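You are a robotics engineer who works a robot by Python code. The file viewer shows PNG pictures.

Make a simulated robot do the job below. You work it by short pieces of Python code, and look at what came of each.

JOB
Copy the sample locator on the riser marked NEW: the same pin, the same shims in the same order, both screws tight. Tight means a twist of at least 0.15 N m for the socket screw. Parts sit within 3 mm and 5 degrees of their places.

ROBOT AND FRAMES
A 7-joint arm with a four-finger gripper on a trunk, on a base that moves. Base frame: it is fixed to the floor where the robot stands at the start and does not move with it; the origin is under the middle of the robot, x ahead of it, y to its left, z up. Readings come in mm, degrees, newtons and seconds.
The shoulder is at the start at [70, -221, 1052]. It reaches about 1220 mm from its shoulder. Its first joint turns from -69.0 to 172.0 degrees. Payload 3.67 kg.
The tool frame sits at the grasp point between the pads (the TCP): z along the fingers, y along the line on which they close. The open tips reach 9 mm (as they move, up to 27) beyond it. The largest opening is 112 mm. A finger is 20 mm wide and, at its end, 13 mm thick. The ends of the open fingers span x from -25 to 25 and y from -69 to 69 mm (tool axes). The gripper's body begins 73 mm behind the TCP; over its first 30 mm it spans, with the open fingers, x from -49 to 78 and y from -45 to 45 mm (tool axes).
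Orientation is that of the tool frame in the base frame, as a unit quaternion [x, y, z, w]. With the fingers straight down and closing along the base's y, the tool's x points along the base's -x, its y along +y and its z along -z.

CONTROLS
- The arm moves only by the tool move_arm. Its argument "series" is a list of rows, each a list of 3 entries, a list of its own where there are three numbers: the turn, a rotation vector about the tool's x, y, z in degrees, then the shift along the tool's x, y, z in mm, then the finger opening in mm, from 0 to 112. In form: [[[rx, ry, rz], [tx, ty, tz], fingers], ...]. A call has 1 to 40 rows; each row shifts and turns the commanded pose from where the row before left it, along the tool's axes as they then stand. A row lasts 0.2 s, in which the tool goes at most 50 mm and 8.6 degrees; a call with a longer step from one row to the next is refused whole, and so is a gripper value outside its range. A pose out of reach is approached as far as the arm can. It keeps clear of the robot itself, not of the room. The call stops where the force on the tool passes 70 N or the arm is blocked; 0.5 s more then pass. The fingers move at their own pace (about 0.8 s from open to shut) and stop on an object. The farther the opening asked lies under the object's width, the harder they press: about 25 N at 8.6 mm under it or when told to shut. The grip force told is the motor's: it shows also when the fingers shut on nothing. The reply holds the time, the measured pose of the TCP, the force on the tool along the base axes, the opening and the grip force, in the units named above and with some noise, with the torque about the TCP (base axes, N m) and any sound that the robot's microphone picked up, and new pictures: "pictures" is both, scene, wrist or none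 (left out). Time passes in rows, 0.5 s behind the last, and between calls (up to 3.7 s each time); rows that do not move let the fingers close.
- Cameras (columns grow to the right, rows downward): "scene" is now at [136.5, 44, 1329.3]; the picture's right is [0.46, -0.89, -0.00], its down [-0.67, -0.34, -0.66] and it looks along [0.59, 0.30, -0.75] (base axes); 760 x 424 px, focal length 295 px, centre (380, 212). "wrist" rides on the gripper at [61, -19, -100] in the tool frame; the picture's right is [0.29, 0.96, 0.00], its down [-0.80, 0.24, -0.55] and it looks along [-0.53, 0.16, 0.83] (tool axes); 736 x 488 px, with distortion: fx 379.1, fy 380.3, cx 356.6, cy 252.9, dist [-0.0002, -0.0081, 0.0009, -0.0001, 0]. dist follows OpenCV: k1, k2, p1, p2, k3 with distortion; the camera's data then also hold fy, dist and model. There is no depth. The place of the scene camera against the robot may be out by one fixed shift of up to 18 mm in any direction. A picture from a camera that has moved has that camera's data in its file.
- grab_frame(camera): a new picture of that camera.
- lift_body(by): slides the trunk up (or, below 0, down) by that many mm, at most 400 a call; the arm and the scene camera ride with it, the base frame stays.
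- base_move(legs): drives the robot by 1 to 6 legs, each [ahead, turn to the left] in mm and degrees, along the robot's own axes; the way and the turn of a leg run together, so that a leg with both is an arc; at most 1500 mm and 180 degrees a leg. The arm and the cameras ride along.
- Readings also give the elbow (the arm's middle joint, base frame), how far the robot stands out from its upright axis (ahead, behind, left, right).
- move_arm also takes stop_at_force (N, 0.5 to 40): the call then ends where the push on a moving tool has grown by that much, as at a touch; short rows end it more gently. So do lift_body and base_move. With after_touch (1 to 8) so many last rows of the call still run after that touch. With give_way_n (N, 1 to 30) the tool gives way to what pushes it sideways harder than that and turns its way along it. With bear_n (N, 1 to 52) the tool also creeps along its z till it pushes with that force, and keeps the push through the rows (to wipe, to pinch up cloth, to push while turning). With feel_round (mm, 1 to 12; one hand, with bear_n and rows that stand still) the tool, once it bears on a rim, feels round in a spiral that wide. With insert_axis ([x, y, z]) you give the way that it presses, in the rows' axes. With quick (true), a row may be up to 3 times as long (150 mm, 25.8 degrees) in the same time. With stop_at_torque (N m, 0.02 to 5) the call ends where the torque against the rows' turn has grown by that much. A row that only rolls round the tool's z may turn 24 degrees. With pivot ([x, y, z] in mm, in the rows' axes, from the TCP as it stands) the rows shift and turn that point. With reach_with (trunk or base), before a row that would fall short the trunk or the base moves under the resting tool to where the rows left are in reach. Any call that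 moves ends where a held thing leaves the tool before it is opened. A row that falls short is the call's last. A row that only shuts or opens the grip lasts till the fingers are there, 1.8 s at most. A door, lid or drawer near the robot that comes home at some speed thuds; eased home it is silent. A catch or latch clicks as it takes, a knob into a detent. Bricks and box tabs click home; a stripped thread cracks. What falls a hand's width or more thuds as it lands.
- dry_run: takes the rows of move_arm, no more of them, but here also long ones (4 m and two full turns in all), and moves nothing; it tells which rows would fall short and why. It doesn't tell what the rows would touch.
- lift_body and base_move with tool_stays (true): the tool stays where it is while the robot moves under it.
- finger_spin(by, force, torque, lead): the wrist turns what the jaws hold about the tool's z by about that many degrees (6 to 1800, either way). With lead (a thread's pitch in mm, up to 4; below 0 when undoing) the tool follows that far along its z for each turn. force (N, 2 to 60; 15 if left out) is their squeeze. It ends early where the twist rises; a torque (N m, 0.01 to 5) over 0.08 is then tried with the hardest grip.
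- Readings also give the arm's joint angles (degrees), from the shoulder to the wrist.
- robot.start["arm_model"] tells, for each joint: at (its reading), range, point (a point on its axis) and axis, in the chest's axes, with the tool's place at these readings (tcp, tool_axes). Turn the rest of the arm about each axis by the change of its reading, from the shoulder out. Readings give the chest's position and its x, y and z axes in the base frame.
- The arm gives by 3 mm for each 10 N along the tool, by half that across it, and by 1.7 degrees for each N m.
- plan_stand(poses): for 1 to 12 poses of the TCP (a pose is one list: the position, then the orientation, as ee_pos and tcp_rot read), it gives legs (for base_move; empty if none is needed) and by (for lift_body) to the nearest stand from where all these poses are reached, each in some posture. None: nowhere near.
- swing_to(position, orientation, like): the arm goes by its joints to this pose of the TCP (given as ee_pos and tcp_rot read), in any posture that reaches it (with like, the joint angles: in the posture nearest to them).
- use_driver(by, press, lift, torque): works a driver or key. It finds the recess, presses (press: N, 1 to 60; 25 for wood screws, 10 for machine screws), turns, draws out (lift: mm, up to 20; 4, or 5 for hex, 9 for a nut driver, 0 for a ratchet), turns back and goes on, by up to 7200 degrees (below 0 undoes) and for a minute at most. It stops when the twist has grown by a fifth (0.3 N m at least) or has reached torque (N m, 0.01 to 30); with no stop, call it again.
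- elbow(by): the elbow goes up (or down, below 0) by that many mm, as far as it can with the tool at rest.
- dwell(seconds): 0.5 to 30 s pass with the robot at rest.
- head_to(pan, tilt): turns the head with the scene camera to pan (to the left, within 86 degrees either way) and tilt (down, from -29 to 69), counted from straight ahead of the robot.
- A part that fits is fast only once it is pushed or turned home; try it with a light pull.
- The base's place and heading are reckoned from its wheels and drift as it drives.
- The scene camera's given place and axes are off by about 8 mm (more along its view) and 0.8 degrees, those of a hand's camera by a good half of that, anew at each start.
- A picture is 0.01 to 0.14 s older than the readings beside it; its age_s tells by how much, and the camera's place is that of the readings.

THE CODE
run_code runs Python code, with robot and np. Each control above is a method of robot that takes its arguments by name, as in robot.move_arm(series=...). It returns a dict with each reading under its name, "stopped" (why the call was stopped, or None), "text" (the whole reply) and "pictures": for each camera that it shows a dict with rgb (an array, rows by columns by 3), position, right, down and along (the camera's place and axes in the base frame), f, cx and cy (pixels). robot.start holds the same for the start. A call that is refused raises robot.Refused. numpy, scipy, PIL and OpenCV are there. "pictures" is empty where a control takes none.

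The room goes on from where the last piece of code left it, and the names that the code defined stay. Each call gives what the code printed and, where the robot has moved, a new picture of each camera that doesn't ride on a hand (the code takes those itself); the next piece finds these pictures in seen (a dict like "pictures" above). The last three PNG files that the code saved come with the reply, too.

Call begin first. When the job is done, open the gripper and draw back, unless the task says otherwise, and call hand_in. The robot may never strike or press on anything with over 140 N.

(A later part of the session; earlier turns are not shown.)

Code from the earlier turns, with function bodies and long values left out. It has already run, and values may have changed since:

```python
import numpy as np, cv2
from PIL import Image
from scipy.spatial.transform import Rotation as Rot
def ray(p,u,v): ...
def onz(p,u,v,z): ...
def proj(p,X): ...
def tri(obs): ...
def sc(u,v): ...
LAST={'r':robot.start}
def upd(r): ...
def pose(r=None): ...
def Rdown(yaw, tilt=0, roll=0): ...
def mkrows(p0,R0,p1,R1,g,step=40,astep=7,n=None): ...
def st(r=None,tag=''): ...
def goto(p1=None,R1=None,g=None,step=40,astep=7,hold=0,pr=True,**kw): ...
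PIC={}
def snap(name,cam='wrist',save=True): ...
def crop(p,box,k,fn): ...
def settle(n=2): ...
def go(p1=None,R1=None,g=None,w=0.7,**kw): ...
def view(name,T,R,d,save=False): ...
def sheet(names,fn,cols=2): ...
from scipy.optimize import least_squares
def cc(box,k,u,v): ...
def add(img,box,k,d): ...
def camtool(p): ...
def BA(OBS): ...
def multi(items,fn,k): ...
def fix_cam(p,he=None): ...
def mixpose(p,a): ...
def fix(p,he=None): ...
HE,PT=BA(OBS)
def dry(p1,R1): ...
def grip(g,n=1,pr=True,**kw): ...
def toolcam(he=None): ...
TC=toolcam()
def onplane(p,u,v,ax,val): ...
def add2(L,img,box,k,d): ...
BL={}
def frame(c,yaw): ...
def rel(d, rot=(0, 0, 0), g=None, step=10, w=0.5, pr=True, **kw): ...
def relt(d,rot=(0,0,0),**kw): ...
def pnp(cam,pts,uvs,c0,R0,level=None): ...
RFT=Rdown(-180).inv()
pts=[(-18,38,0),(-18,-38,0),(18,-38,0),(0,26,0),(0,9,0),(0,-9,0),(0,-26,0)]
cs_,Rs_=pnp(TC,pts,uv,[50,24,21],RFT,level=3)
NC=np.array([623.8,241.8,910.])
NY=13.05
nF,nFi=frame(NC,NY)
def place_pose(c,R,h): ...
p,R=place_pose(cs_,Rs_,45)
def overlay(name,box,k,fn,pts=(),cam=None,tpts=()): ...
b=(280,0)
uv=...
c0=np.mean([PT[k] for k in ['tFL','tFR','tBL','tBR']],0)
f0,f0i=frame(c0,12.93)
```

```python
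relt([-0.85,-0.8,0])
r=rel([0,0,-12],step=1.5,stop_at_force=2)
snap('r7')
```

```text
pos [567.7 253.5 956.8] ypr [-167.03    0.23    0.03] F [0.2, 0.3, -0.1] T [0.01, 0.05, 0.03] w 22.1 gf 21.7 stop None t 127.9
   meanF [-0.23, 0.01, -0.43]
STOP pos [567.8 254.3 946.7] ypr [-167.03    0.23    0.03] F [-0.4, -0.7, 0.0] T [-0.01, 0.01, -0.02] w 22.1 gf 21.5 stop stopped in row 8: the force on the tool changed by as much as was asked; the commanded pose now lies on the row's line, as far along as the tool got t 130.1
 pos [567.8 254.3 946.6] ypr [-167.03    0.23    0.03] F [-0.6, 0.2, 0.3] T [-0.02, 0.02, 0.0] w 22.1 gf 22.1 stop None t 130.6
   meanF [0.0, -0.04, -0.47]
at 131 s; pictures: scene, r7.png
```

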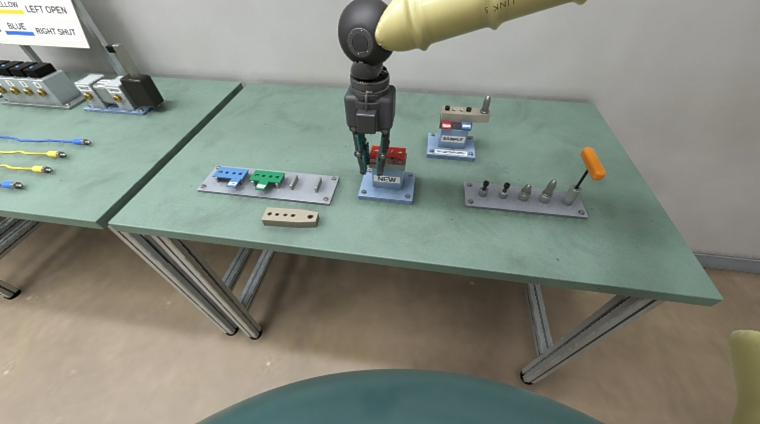

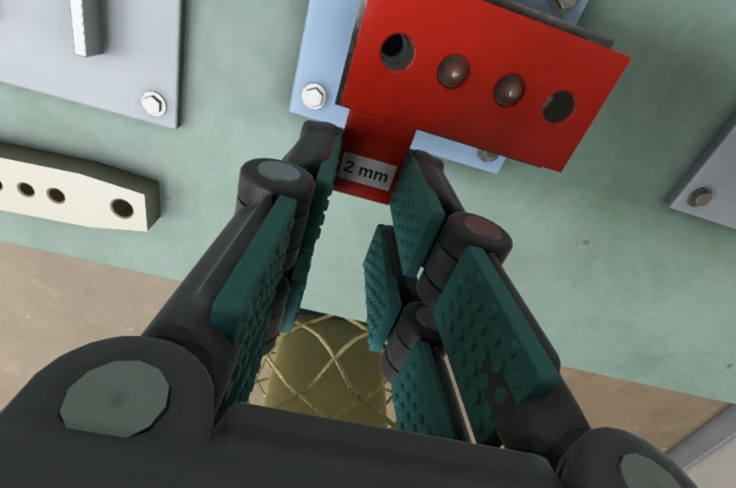

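```python
r=rel([0,0,-12.6],step=1.5,stop_at_force=3)
snap('r8')
```

```text
STOP pos [568.2 255.  941.7] ypr [-167.14    0.11    0.01] F [0.5, -2.5, -1.1] T [-0.05, 0.04, -0.11] w 22.1 gf 21.7 stop stopped in row 6: the force on the tool changed by as much as was asked; the commanded pose now lies on the row's line, as far along as the tool got t 132.4
 pos [568.2 255.1 941.8] ypr [-167.14    0.11    0.01] F [0.7, -3.4, -1.1] T [-0.05, 0.03, -0.14] w 22.1 gf 22.4 stop None t 132.9
   meanF [-0.07, -2.7, -0.9]
at 133 s; pictures: scene, r8.png
```

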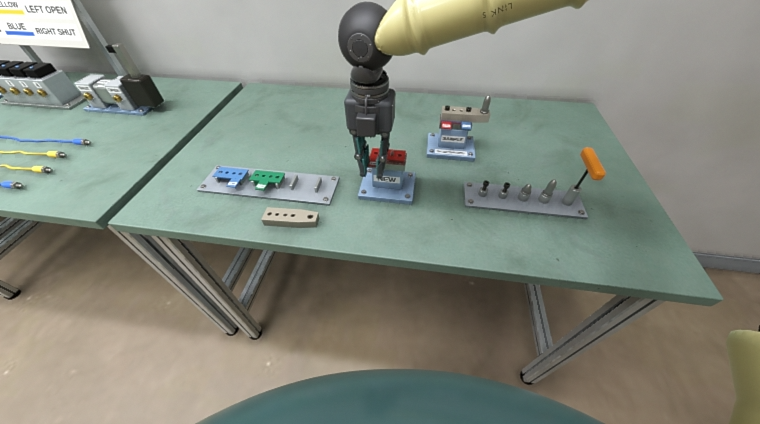

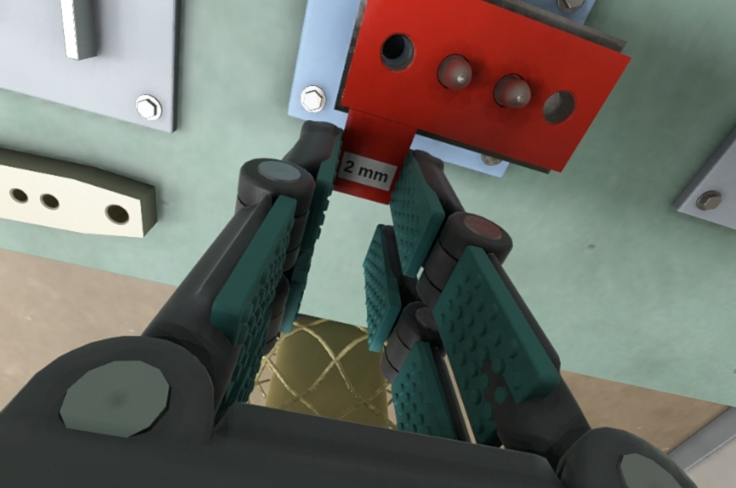

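```python
rel([0,-0.7,0])
r=rel([0,0,-7.5],step=1.5,stop_at_force=3)
snap('r9')
```

```text
pos [567.7 254.5 941.7] ypr [-166.9     0.13   -0.1 ] F [1.1, 0.2, -0.2] T [0.01, -0.04, -0.02] w 22.1 gf 21.7 stop None t 133.8
   meanF [0.49, -0.1, -0.13]
 pos [567.8 253.5 933.5] ypr [-166.9     0.13   -0.1 ] F [-0.4, 0.0, -0.5] T [0.02, -0.01, 0.02] w 22.1 gf 22.0 stop None t 135.7
   meanF [0.33, -0.1, 0.15]
at 136 s; pictures: scene, r9.png
```

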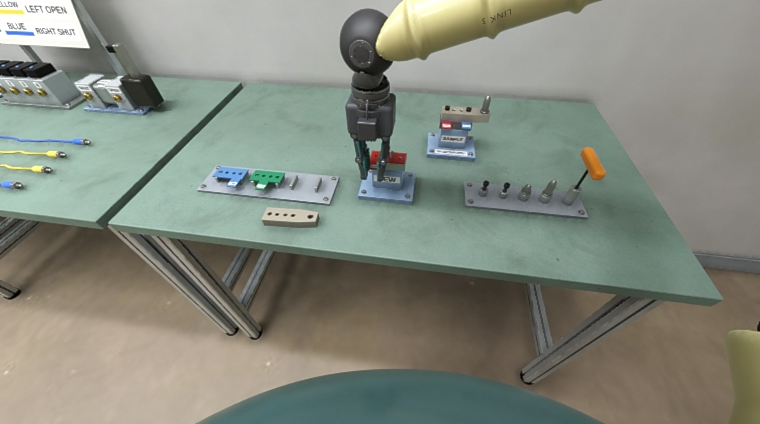

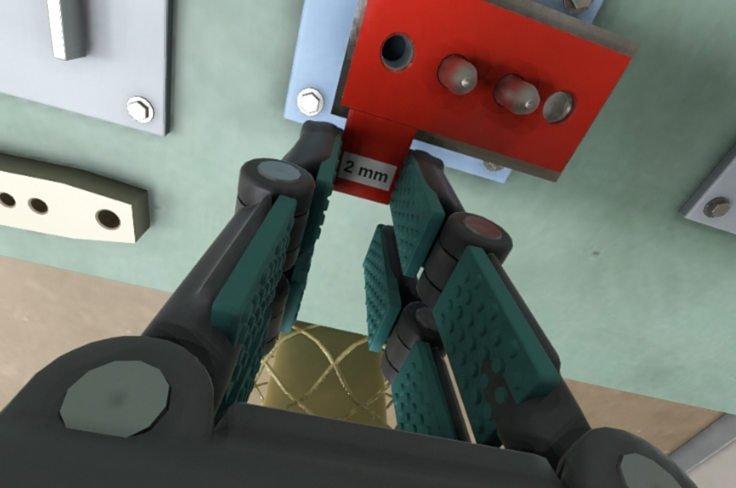

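```python
PRED=pose()
grip(26,1);grip(36,2)
rel([0,0,45],step=10)
snap('r10')
bc=np.mean([BL[k] for k in ['BL','BR','FR','FL']],0); d=BL['BL']+BL['FL']-BL['BR']-BL['FR']; by=np.degrees(np.arctan2(-d[0],d[1])); print(bc,by)
bF,bFi=frame(bc,by)
p=bF([-50.5,-24,0])
go([p[0],p[1],980],Rdown(by-180),g=38)
go([p[0],p[1],900],Rdown(by-180))
snap('b1')
```

```text
pos [568.2 254.6 933.7] ypr [-166.9     0.13   -0.1 ] F [-0.6, -0.9, -0.2] T [-0.01, -0.01, 0.0] w 25.8 gf 0.1 stop None t 136.3
 pos [568.5 254.4 933.5] ypr [-166.9     0.01   -0.11] F [-0.1, -1.1, -0.7] T [-0.02, 0.02, -0.02] w 36.1 gf 0.0 stop None t 137.1
 pos [567.4 253.7 978.1] ypr [-166.9     0.01   -0.11] F [0.0, 0.4, 0.1] T [0.02, 0.02, -0.01] w 36.1 gf 0.1 stop None t 139.1
   meanF [-0.13, -0.15, 0.49]
[506.72 607.72 846.62] 13.12049090150601
 pos [463.5 572.5 981.7] ypr [-166.79    0.14   -0.21] F [0.0, 0.3, 0.1] T [-0.03, 0.02, -0.02] w 37.8 gf 0.1 stop None t 142.0
 pos [462.1 573.3 901.6] ypr [-166.79    0.01   -0.11] F [-0.1, 0.7, 0.3] T [-0.01, -0.02, -0.02] w 37.8 gf 0.1 stop None t 143.7
at 144 s; pictures: scene, r10.png, b1.png
```

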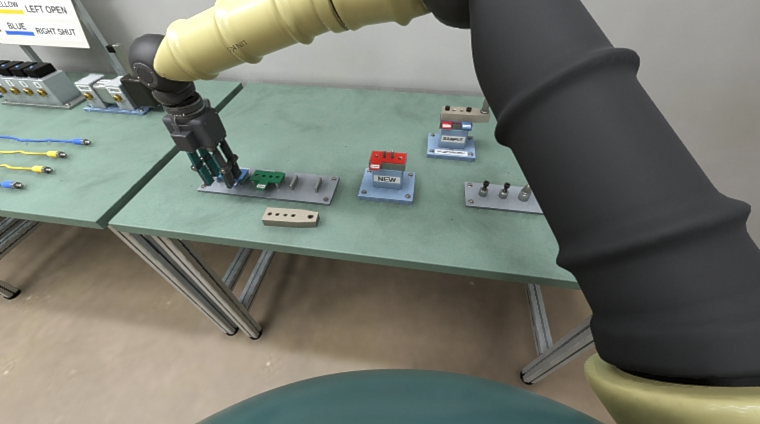

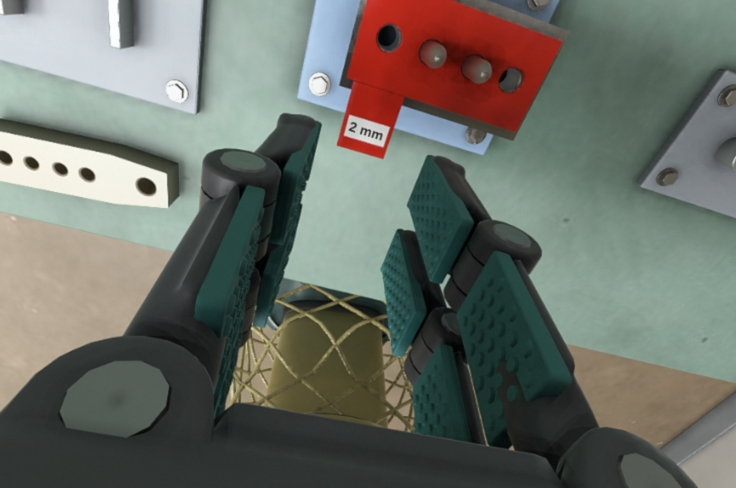

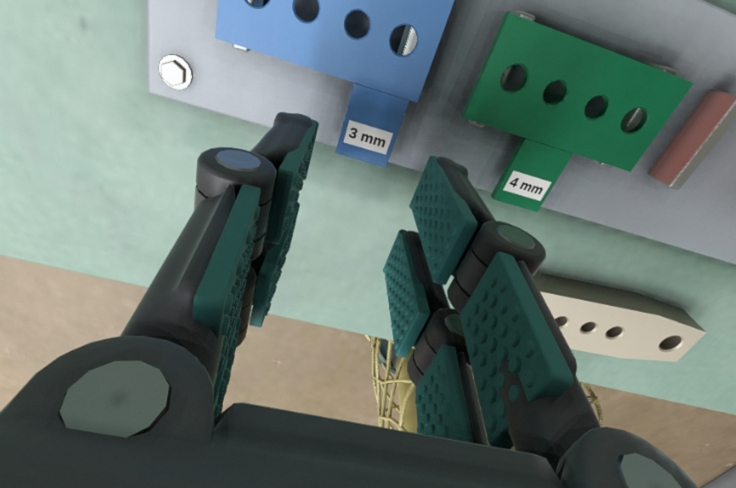

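```python
T=[onplane(TC,*uv,2,901.6-847) for uv in [(335,153),(385,167),(403,40),(357,24),(216,39),(418,102)]]
for t in T: print(t)
tc=(T[0]+T[1])/2
relt([tc[0]-4.3,tc[1],0])
r=rel([0,0,-35],step=5,stop_at_force=4)
if not r['stopped']:
    grip(27,1); grip(12,3)
    upd(robot.dwell(seconds=0.5))
    snap('b2')
    rel([0,0,20],step=4)
    snap('b3')
    crop('b3',(140,0,500,220),4,'d1.png')
```

```text
[  6.2  -10.89  54.6 ]
[ 6.38 10.82 54.6 ]
[52.49  1.76 54.6 ]
[ 52.52 -15.18  54.6 ]
[ 34.07 -61.62  54.6 ]
[34.59 14.51 54.6 ]
 pos [463.3 573.2 899.5] ypr [-166.79    0.01   -0.11] F [0.0, -0.7, -0.2] T [-0.04, -0.04, -0.01] w 37.8 gf 0.0 stop None t 144.6
   meanF [-0.11, -0.3, -0.59]
 pos [463.6 574.6 864.5] ypr [-166.79    0.01   -0.11] F [-0.6, 0.5, -0.5] T [-0.01, 0.06, 0.03] w 37.8 gf 0.0 stop None t 147.0
   meanF [-0.18, -0.06, -0.26]
 pos [463.8 574.7 864.4] ypr [-166.79    0.01   -0.11] F [-0.9, -0.1, 0.0] T [-0.01, 0.0, 0.0] w 26.9 gf 0.1 stop None t 147.6
 pos [463.8 572.7 864.6] ypr [-166.79    0.01   -0.11] F [-0.2, -0.2, 0.0] T [-0.02, 0.0, -0.01] w 21.8 gf 21.8 stop None t 148.6
 pos [463.7 572.9 885. ] ypr [-166.91   -0.2    -0.25] F [-0.5, -0.2, -1.5] T [-0.01, 0.05, 0.01] w 21.8 gf 21.9 stop None t 150.9
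   meanF [-0.09, 0.01, -0.55]
at 151 s; pictures: scene, b2.png, b3.png, d1.png
```

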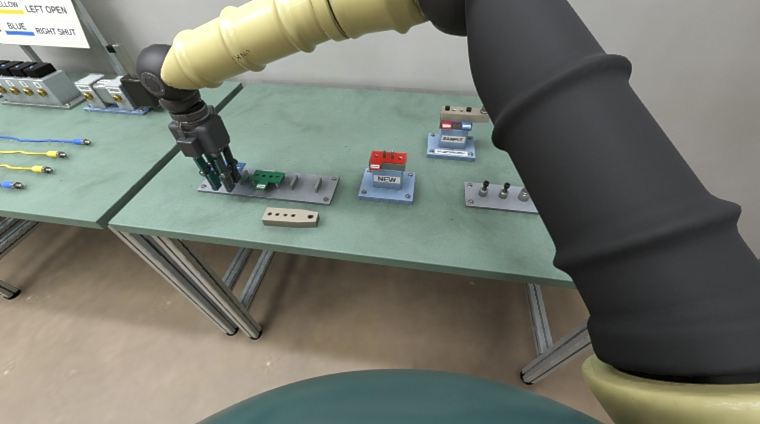

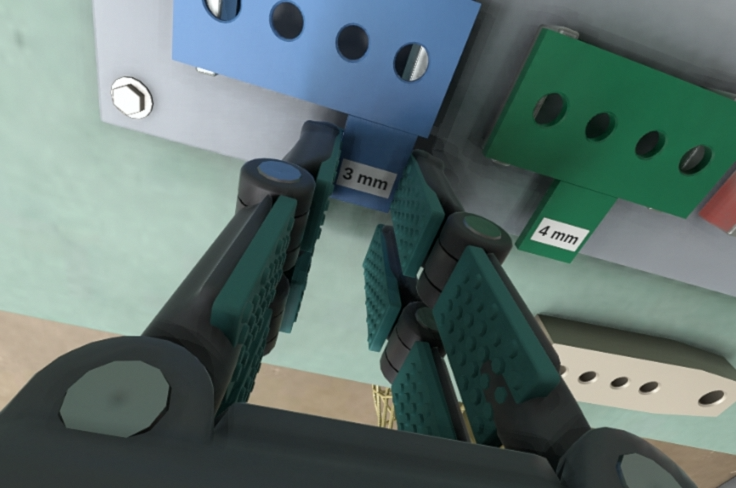

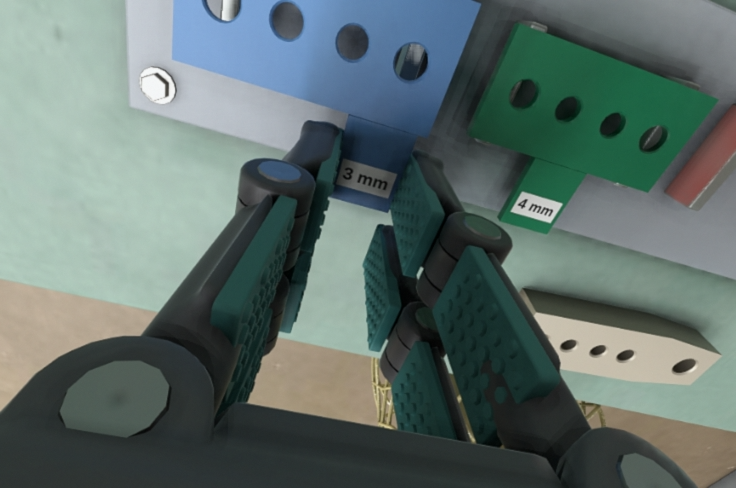

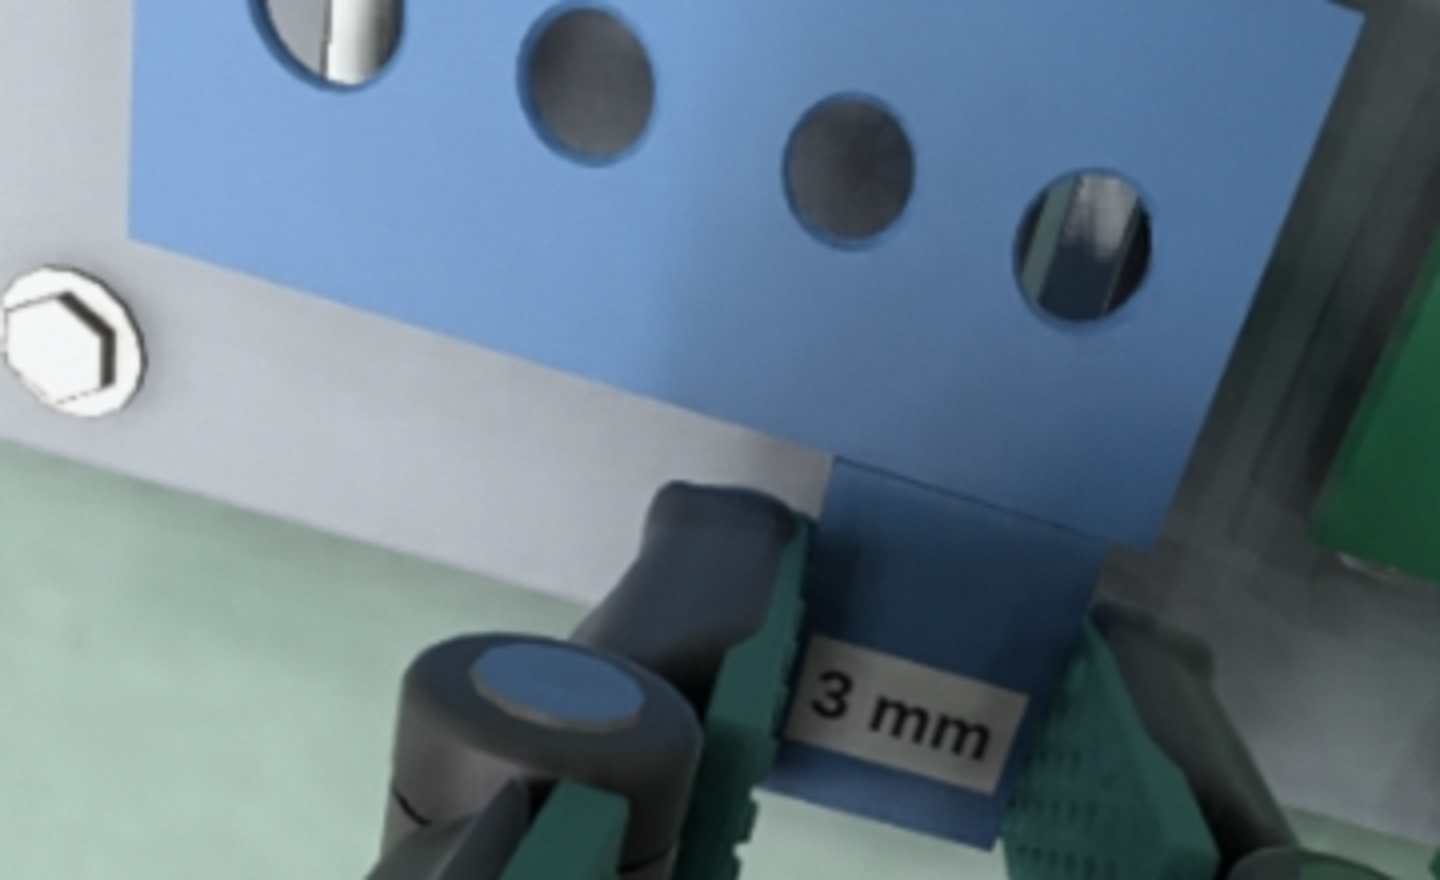

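```python
uv=[cc((140,0),4,*a) for a in [(129,238),(1153,552),(1365,14),(585,85),(848,172),(1082,251)]]
pts=[(-18,38,0),(-18,-38,0),(18,-38,0),(0,9,0),(0,-9,0),(0,-26,0)]
cb_,Rb_=pnp(TC,pts,uv,[50,-24,19],RFT)
cb_,Rb_=pnp(TC,pts,uv,[50,-24,19],RFT,level=3)
# riser's place as felt with the red shim
print(PRED[0]+PRED[1].apply(cs_))
NC=np.array([623.0,242.4,910.]);nF,nFi=frame(NC,NY)
p,R=place_pose(cb_,Rb_,45)
go([463,573,985],None,step=20)
go([p[0],p[1],985],R,step=20)
go(p,R,step=10)
r=rel([0,0,-20],step=4,stop_at_force=3)
snap('b4')
overlay('b4',(140,0,500,200),5,'d1.png',[nF(v) for v in [(0,9,20.5),(0,-9,20.5),(-22,40,0),(-22,-40,0),(-38,51,-75)]],tpts=[cb_+Rb_.apply(v) for v in pts])
```

```text
pnp [ 49.6  -24.73  18.25  -1.35   0.53  -0.19] rms 0.44
pnp [ 49.63 -24.58  18.36  -0.17   0.04  -0.11] rms 0.57
[622.59 242.38 911.57]
 pos [462.5 574.7 985.4] ypr [-166.91   -0.21   -0.14] F [0.8, -0.4, 0.6] T [-0.02, 0.06, 0.0] w 21.8 gf 22.1 stop None t 153.2
 pos [579.3 206.9 984.8] ypr [-166.9     0.1     0.13] F [-0.9, 0.1, -0.4] T [0.01, -0.01, -0.02] w 21.8 gf 21.8 stop None t 158.4
 pos [582.1 206.2 974.6] ypr [-167.26    0.04   -0.34] F [0.1, -0.1, -0.6] T [-0.03, 0.03, -0.01] w 21.8 gf 21.9 stop None t 159.8
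 pos [581.4 207.5 955. ] ypr [-167.26    0.04   -0.34] F [0.8, 0.4, -0.5] T [0.0, 0.01, -0.03] w 21.8 gf 21.2 stop None t 161.7
   meanF [0.02, 0.33, -0.31]
at 162 s; pictures: scene, b4.png, d1.png
```

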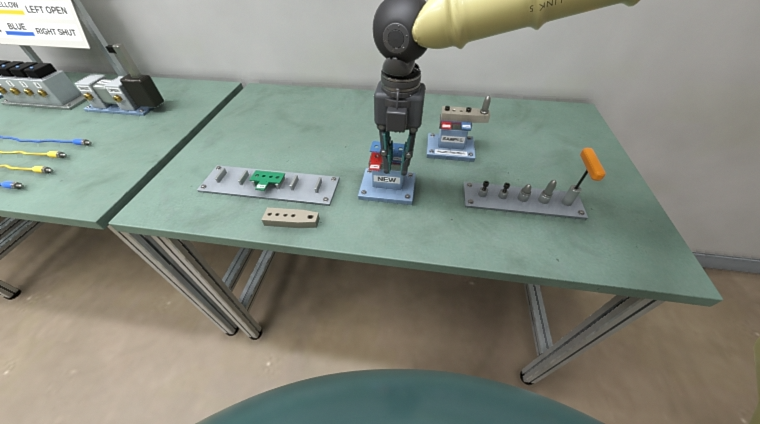

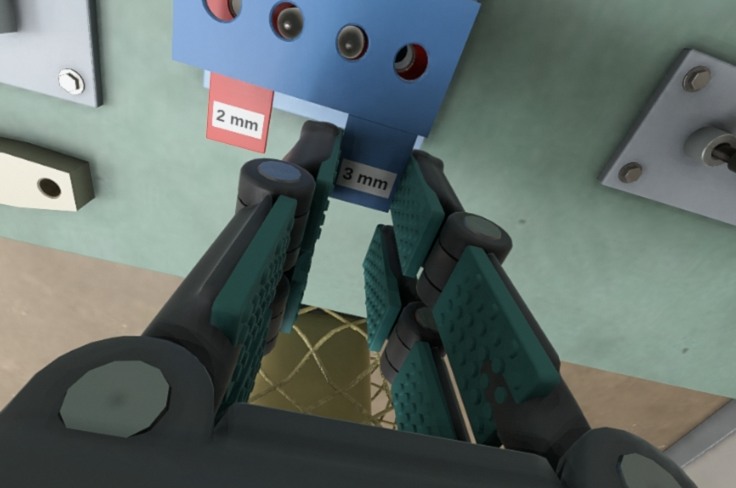

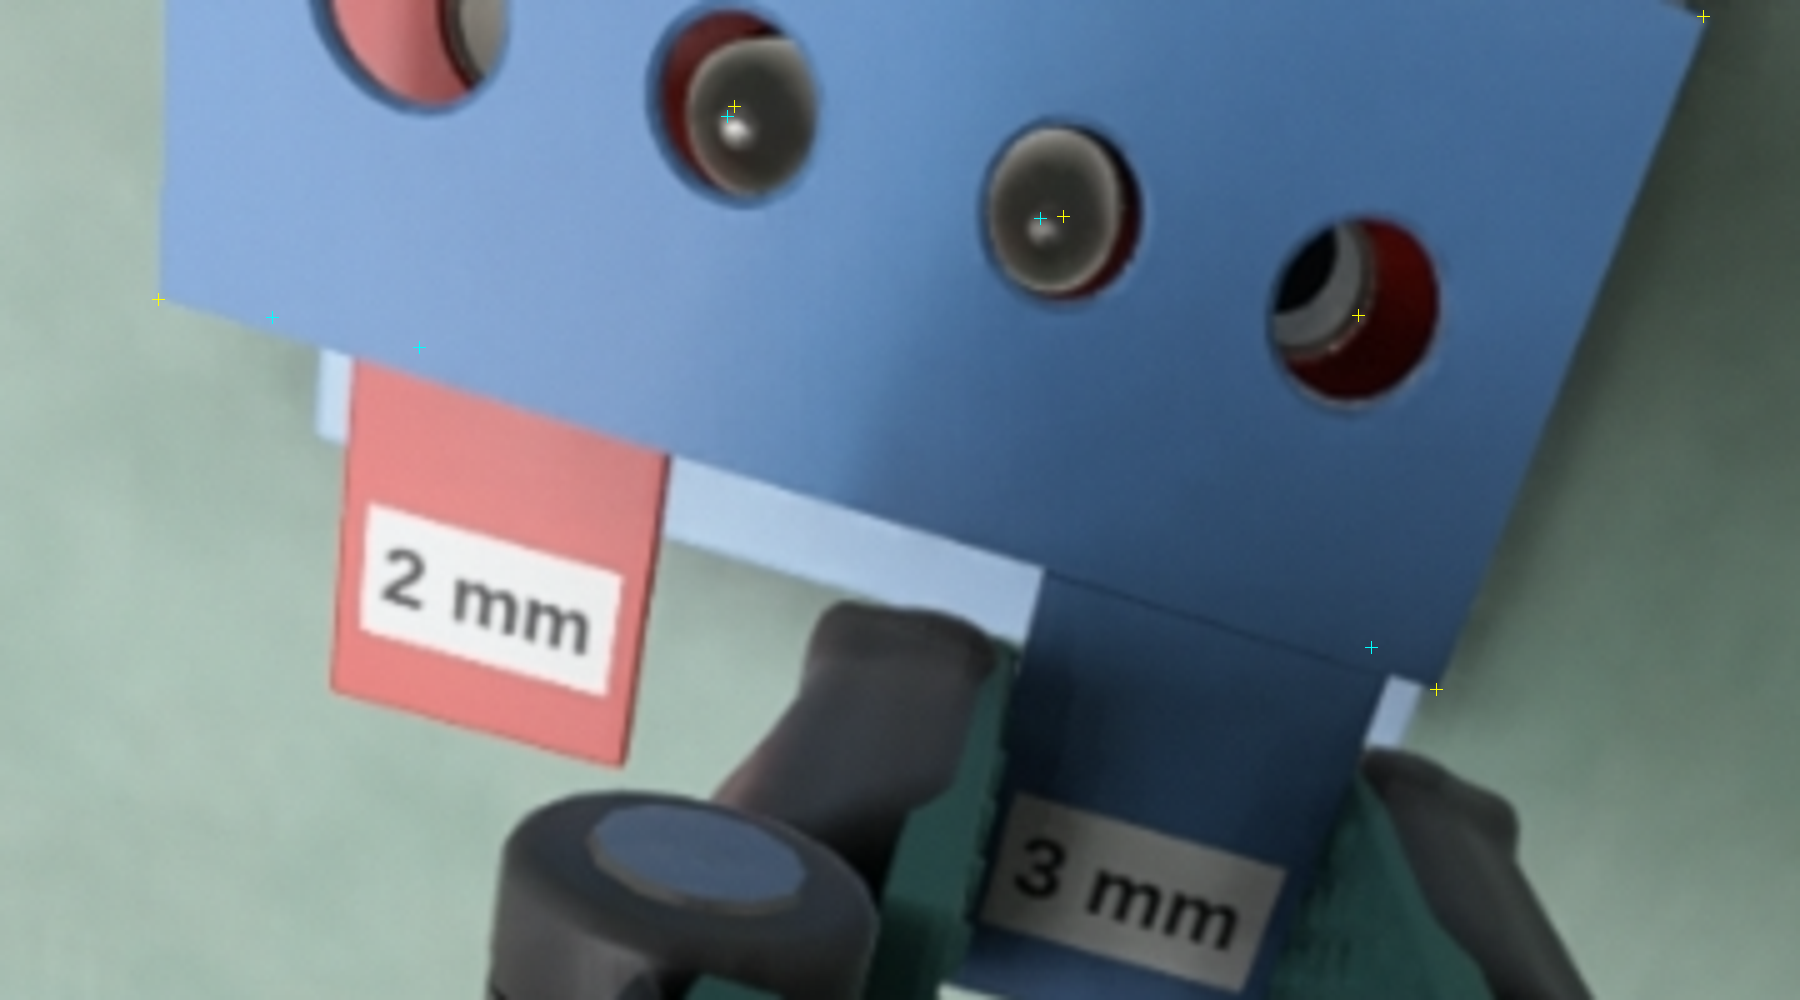

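```python
b=(140,0);E=[]
for n,uv,z,nom in [('dL',(738,126),24.5,(0,9,0)),('dR',(1046,224),24.5,(0,-9,0))]:
    X=onplane(TC,*cc(b,5,*uv),2,z); E.append(X-(cb_+Rb_.apply(nom))); print(n,X,E[-1])
e=np.mean(E,0)
relt([e[0],e[1],0])
def descend(dz,fmax=3,step=1.5,tries=6):
    z1=pose()[0][2]+dz
    for i in range(tries):
        d=z1-pose()[0][2]
        if d>-0.7: break
        r=rel([0,0,d],step=step,stop_at_force=fmax)
        F=np.array(LAST['r']['mean force'])
        if not r['stopped']: break
        if F[2]>1.0 and F[2]>0.8*np.linalg.norm(F[:2]): print('pushes back'); break
        if np.linalg.norm(F[:2])>1: rel(np.r_[np.clip(F[:2]*0.2,-1,1),0])
descend(915+18.3-pose()[0][2])
snap('b5')
```

```text
dL [ 48.21 -34.08  24.5 ] [-1.4  -0.49  6.12]
dR [ 48.44 -16.34  24.5 ] [-1.2  -0.75  6.17]
 pos [579.8 207.9 954.5] ypr [-167.26    0.04   -0.34] F [0.0, 0.4, -0.2] T [-0.01, 0.03, -0.01] w 21.8 gf 22.4 stop None t 162.6
   meanF [-0.27, 0.07, -0.01]
 pos [580.5 208.1 933.7] ypr [-167.26    0.04   -0.34] F [0.3, 1.0, 0.2] T [-0.01, -0.02, 0.05] w 21.8 gf 21.6 stop None t 166.4
   meanF [-0.88, 0.18, -0.19]
at 166 s; pictures: scene, b5.png
```

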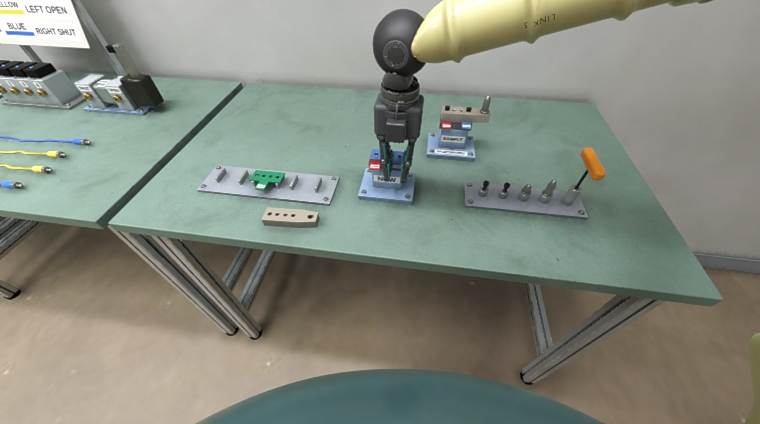

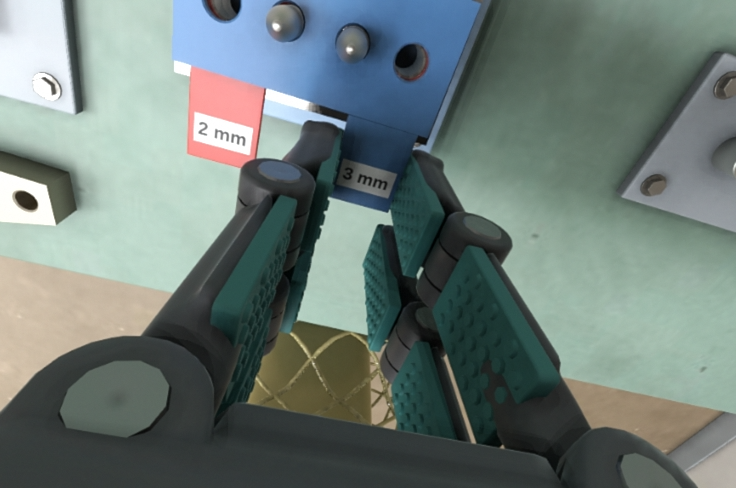

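```python
PBLUE=pose(); print(PBLUE[0]+PBLUE[1].apply(cb_))
grip(26,1);grip(33,2)
rel([0,0,55],step=10)
snap('b6')
kc=np.array([440.8,417.1,840]);ky=15.8
kF,kFi=frame(kc,ky)
p=kF([0,-15,0])
go([p[0],p[1],990],Rdown(ky-90),g=60)
go([p[0],p[1],915],Rdown(ky-90))
snap('k1')
```

```text
[623.47 243.13 915.52]
 pos [580.  206.9 933.5] ypr [-167.26    0.04   -0.34] F [0.7, 0.2, 0.2] T [0.01, 0.0, -0.01] w 25.6 gf 0.1 stop None t 167.3
 pos [580.3 206.7 933.2] ypr [-167.26   -0.06   -0.47] F [-0.9, -0.1, 0.1] T [-0.02, 0.02, 0.01] w 32.8 gf 0.1 stop None t 168.0
 pos [579.4 207.  988.6] ypr [-167.26   -0.06   -0.47] F [0.7, 0.3, -0.2] T [-0.04, 0.05, 0.01] w 32.8 gf 0.0 stop None t 170.1
   meanF [-0.06, 0.03, -0.27]
 pos [444.9 403.  989.6] ypr [-74.06  -0.27   0.21] F [1.1, 1.1, 0.5] T [0.0, 0.01, 0.01] w 59.6 gf 0.2 stop None t 174.1
 pos [445.5 401.4 914.6] ypr [-74.15   0.18  -0.14] F [-0.4, 0.1, -0.2] T [0.02, -0.01, 0.01] w 59.6 gf 0.0 stop None t 175.6
at 176 s; pictures: scene, b6.png, k1.png
```

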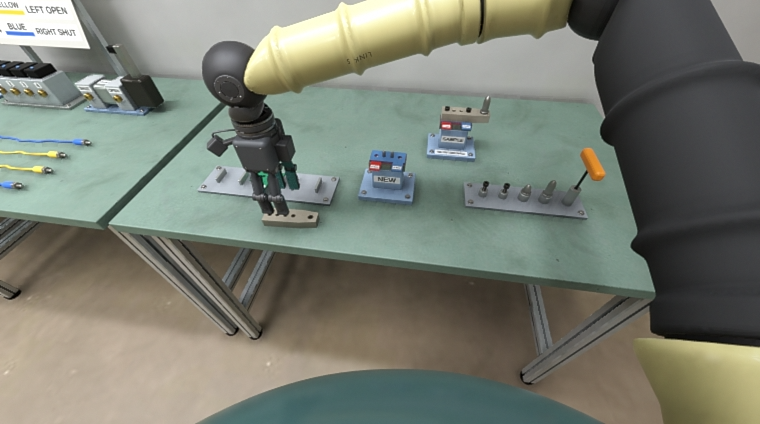

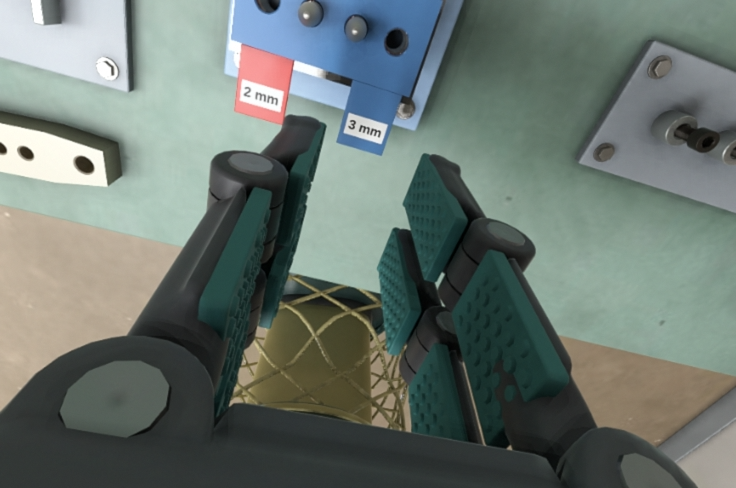

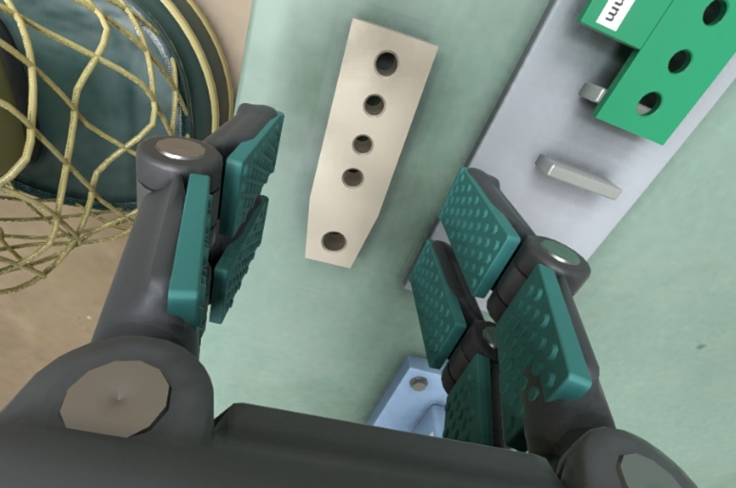

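```python
crop('k1',(280,0,460,280),5,'d1.png')
```

```text
at 176 s; pictures: d1.png
```

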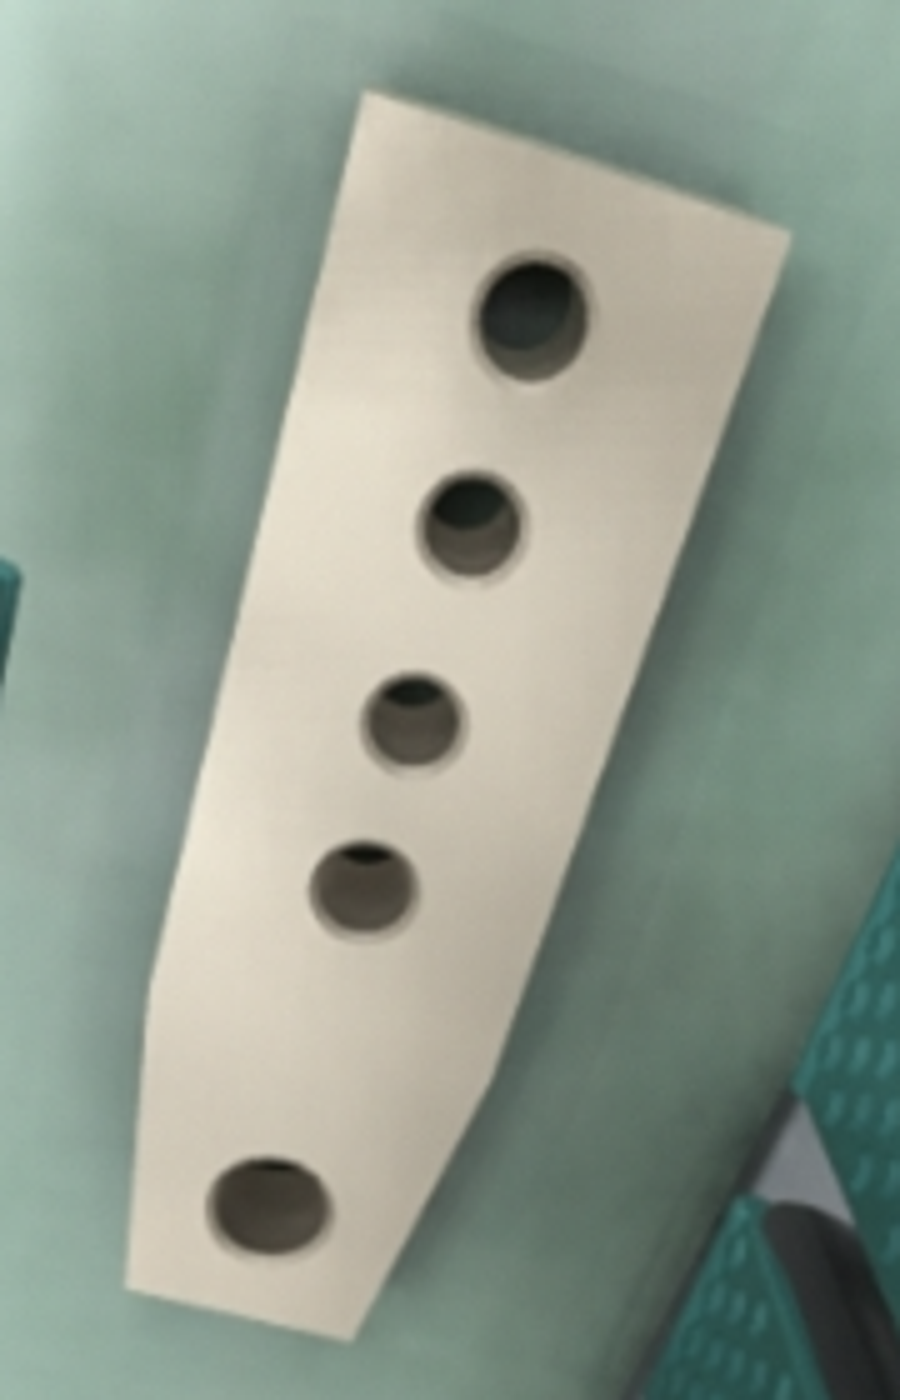

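```python
kuv=dict(FL=(364,90),BL=(793,234),h1=(533,318),d1=(472,525),d2=(414,723),h2=(364,890),pin=(269,1207),FR=(125,1287),BR=(354,1341),tF=(148,995),tB=(493,1085))
KT={k:onplane(TC,*cc((280,0),5,*v),2,74.6) for k,v in kuv.items()}
for k,v in KT.items(): print(k,v)
RFT2=Rdown(-90).inv()
ck_,Rk_=pnp(TC,[(0,26,0),(0,9,0),(0,-9,0),(0,-26,0),(0,-64,0)],[cc((280,0),5,*kuv[k]) for k in ['h1','d1','d2','h2','pin']],[15,0,74],RFT2,level=10)
for k in kuv: print(k,Rk_.inv().apply(onplane(TC,*cc((280,0),5,*kuv[k]),2,ck_[2])-ck_))
```

```text
FL [ 53.14 -17.27  74.6 ]
BL [53.49 18.56 74.6 ]
h1 [41.74  0.5  74.6 ]
d1 [24.86  0.7  74.6 ]
d2 [ 6.82  0.94 74.6 ]
h2 [-10.15   1.06  74.6 ]
pin [-47.72   1.32  74.6 ]
FR [-62.33 -11.31  74.6 ]
BR [-62.15  14.96  74.6 ]
tF [-27.02 -16.56  74.6 ]
tB [-26.81  19.73  74.6 ]
pnp [15.64  0.87 75.4   0.    0.   -0.54] rms 0.13
FL [-17.78  37.63  -0.  ]
BL [18.21 37.64 -0.  ]
h1 [-0.04 26.02 -0.  ]
d1 [-0.    9.06 -0.  ]
d2 [ 0.07 -9.07  0.  ]
h2 [  0.03 -26.12   0.  ]
pin [ -0.06 -63.87   0.  ]
FR [-12.89 -78.42   0.  ]
BR [ 13.5  -78.49   0.  ]
tF [-17.84 -42.9    0.  ]
tB [ 18.62 -43.03   0.  ]
at 176 s; pictures: none, as the robot has not moved
```

```python
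relt([0.6,0.87,0],rot=(0,0,-0.54),g=54)
r=rel([0,0,-63],step=8,stop_at_force=5)
if not r['stopped']:
    grip(42,1); grip(20,3)
    upd(robot.dwell(seconds=0.5))
    snap('k2')
    rel([0,0,25],step=5)
    snap('k3')
    crop('k3',(270,0,500,370),4,'d1.png')
```

```text
pos [446.1 403.6 915.4] ypr [-73.58   0.16   0.02] F [0.3, 0.2, -0.6] T [0.02, 0.0, 0.0] w 53.7 gf 0.0 stop None t 176.6
   meanF [0.03, -0.04, -0.33]
STOP pos [444.9 405.7 864. ] ypr [-73.58   0.16   0.02] F [-0.9, -0.8, 1.8] T [0.05, -0.01, 0.02] w 53.7 gf 0.1 stop stopped in row 7: the force on the tool changed by as much as was asked; the commanded pose now lies on the row's line, as far along as the tool got t 179.4
 pos [445.  405.7 864. ] ypr [-73.58   0.16   0.02] F [-0.4, -0.5, 0.3] T [0.01, -0.02, 0.04] w 53.7 gf 0.0 stop None t 180.0
   meanF [-0.32, 0.01, 0.93]
at 180 s; pictures: scene
```

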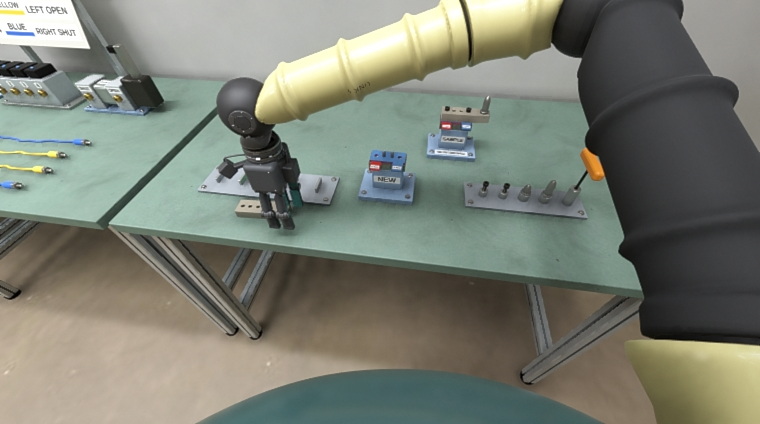

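```python
snap('k2'); snap('k2s','scene',save=False); crop('k2s',(180,130,380,260),6,'d1.png')
print(LAST['r']['text']); print(r['text'])
```

```text
t: 180.0
ee_pos: [445.0, 405.7, 864.0]
tcp_rot: [0.599, 0.801, 0.001, -0.001]
ft_force: [-0.4, -0.5, 0.3]
mean force: [-0.32, 0.01, 0.93]
ft_torque: [0.01, -0.02, 0.04]
width: 53.7
gripper_force: 0.0
joint angles: [109.2, 7.9, 75.0, 107.0, 105.3, 73.1, 10.1]
elbow: [619.7, -25.7, 1217.0]
trunk travel left (down, up): [-502.0, 338.0]
robot x, y, heading: [-1.5, 1.7, 22.1]
stands out: [656.0, 280.0, 300.0, 337.0]
chest position: [0.7, -0.1, 1054.3]
chest axes: [[0.9259, 0.3778, -0.0001], [-0.3778, 0.9259, 0.0002], [0.0002, -0.0001, 1.0]]
head pan, tilt: [0.0, 48.0]
t: 179.4
ee_pos: [444.9, 405.7, 864.0]
tcp_rot: [0.599, 0.801, 0.001, -0.001]
ft_force: [-0.9, -0.8, 1.8]
ft_torque: [0.05, -0.01, 0.02]
width: 53.7
gripper_force: 0.1
joint angles: [109.2, 7.9, 75.0, 107.0, 105.3, 73.1, 10.1]
elbow: [619.7, -25.7, 1217.0]
joints allow a turn about the tool's z of: [190.0, -180.0]
trunk travel left (down, up): [-502.0, 338.0]
robot x, y, heading: [-1.5, 1.7, 22.1]
stands out: [655.0, 280.0, 300.0, 337.0]
chest position: [0.7, -0.1, 1054.2]
chest axes: [[0.9259, 0.3778, -0.0001], [-0.3778, 0.9259, 0.0002], [0.0001, -0.0001, 1.0]]
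head pan, tilt: [0.0, 48.0]
stopped in row 7: the force on the tool changed by as much as was asked; the commanded pose now lies on the row's line, as far along as the tool got
at 180 s; pictures: k2.png, d1.png
```

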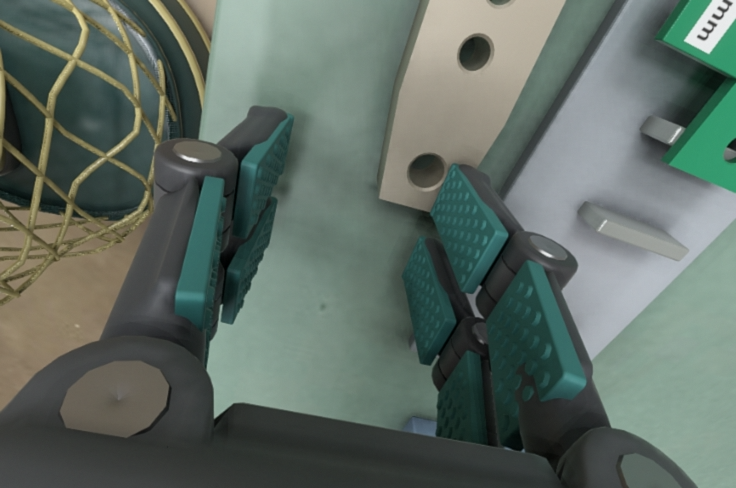

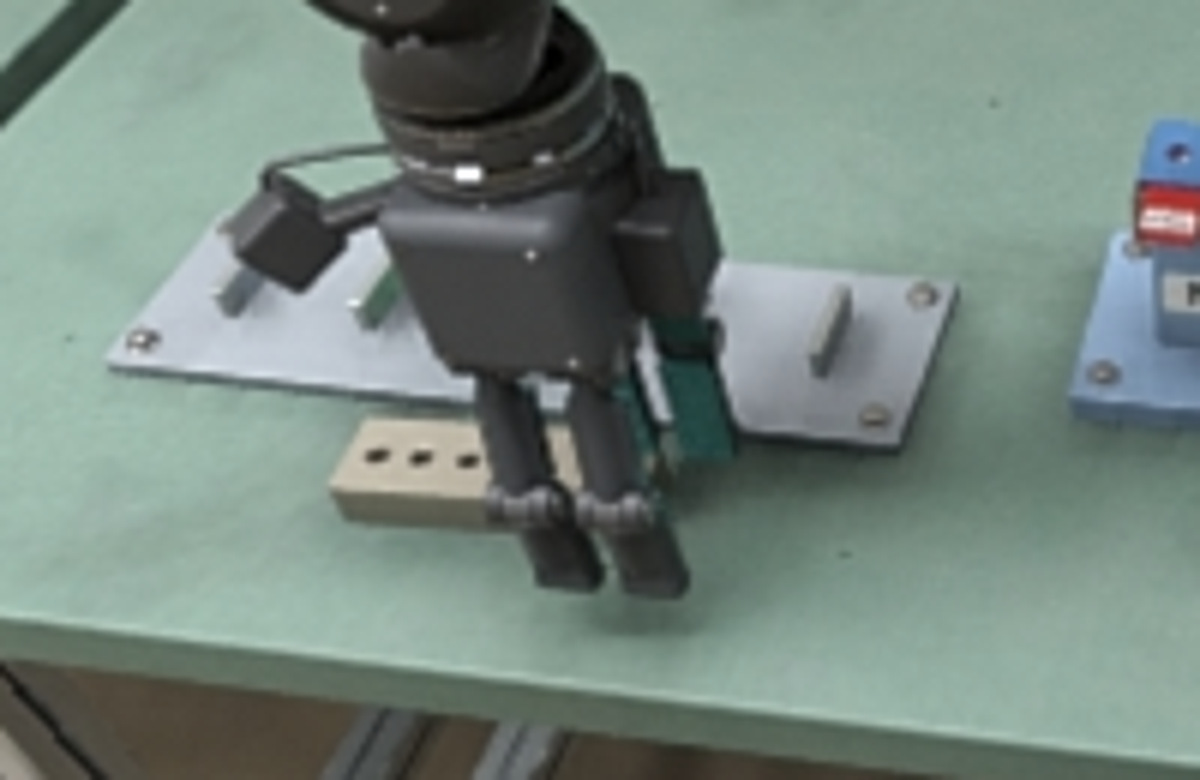

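```python
c=fix('k2')
pinw=onz(c,426,171,840);h2w=onz(c,475,52,840);print(pinw,h2w)
d=h2w-pinw;ky=np.degrees(np.arctan2(-d[0],d[1]));kc=pinw+d/np.linalg.norm(d)*64;print(kc,ky)
rel([0,0,51],step=10)
kF,kFi=frame(kc,ky)
p=kF([0,-15,0])
go([p[0],p[1],915],Rdown(ky-90),g=54)
snap('k3')
upd(robot.dwell(seconds=2))
snap('k4',save=False)
print(np.abs(PIC['k3']['rgb'].astype(int)-PIC['k4']['rgb']).mean())
crop('k4',(280,0,460,280),5,'d1.png')
```

```text
[458.77 428.67 840.  ] [447.91 464.96 840.  ]
[440.43 489.98 840.  ] 16.650782055387502
 pos [445.3 405.5 917.1] ypr [-73.58   0.16   0.02] F [-0.5, 0.2, 0.0] T [0.01, 0.04, -0.01] w 53.7 gf 0.0 stop None t 182.1
   meanF [-0.3, -0.1, 0.04]
 pos [443.6 474.7 915.1] ypr [-73.58  -0.11  -0.34] F [-0.1, 0.2, -0.5] T [-0.01, 0.01, -0.02] w 53.7 gf 0.1 stop None t 183.6
2.930519051437396
at 186 s; pictures: scene, k3.png, d1.png
```

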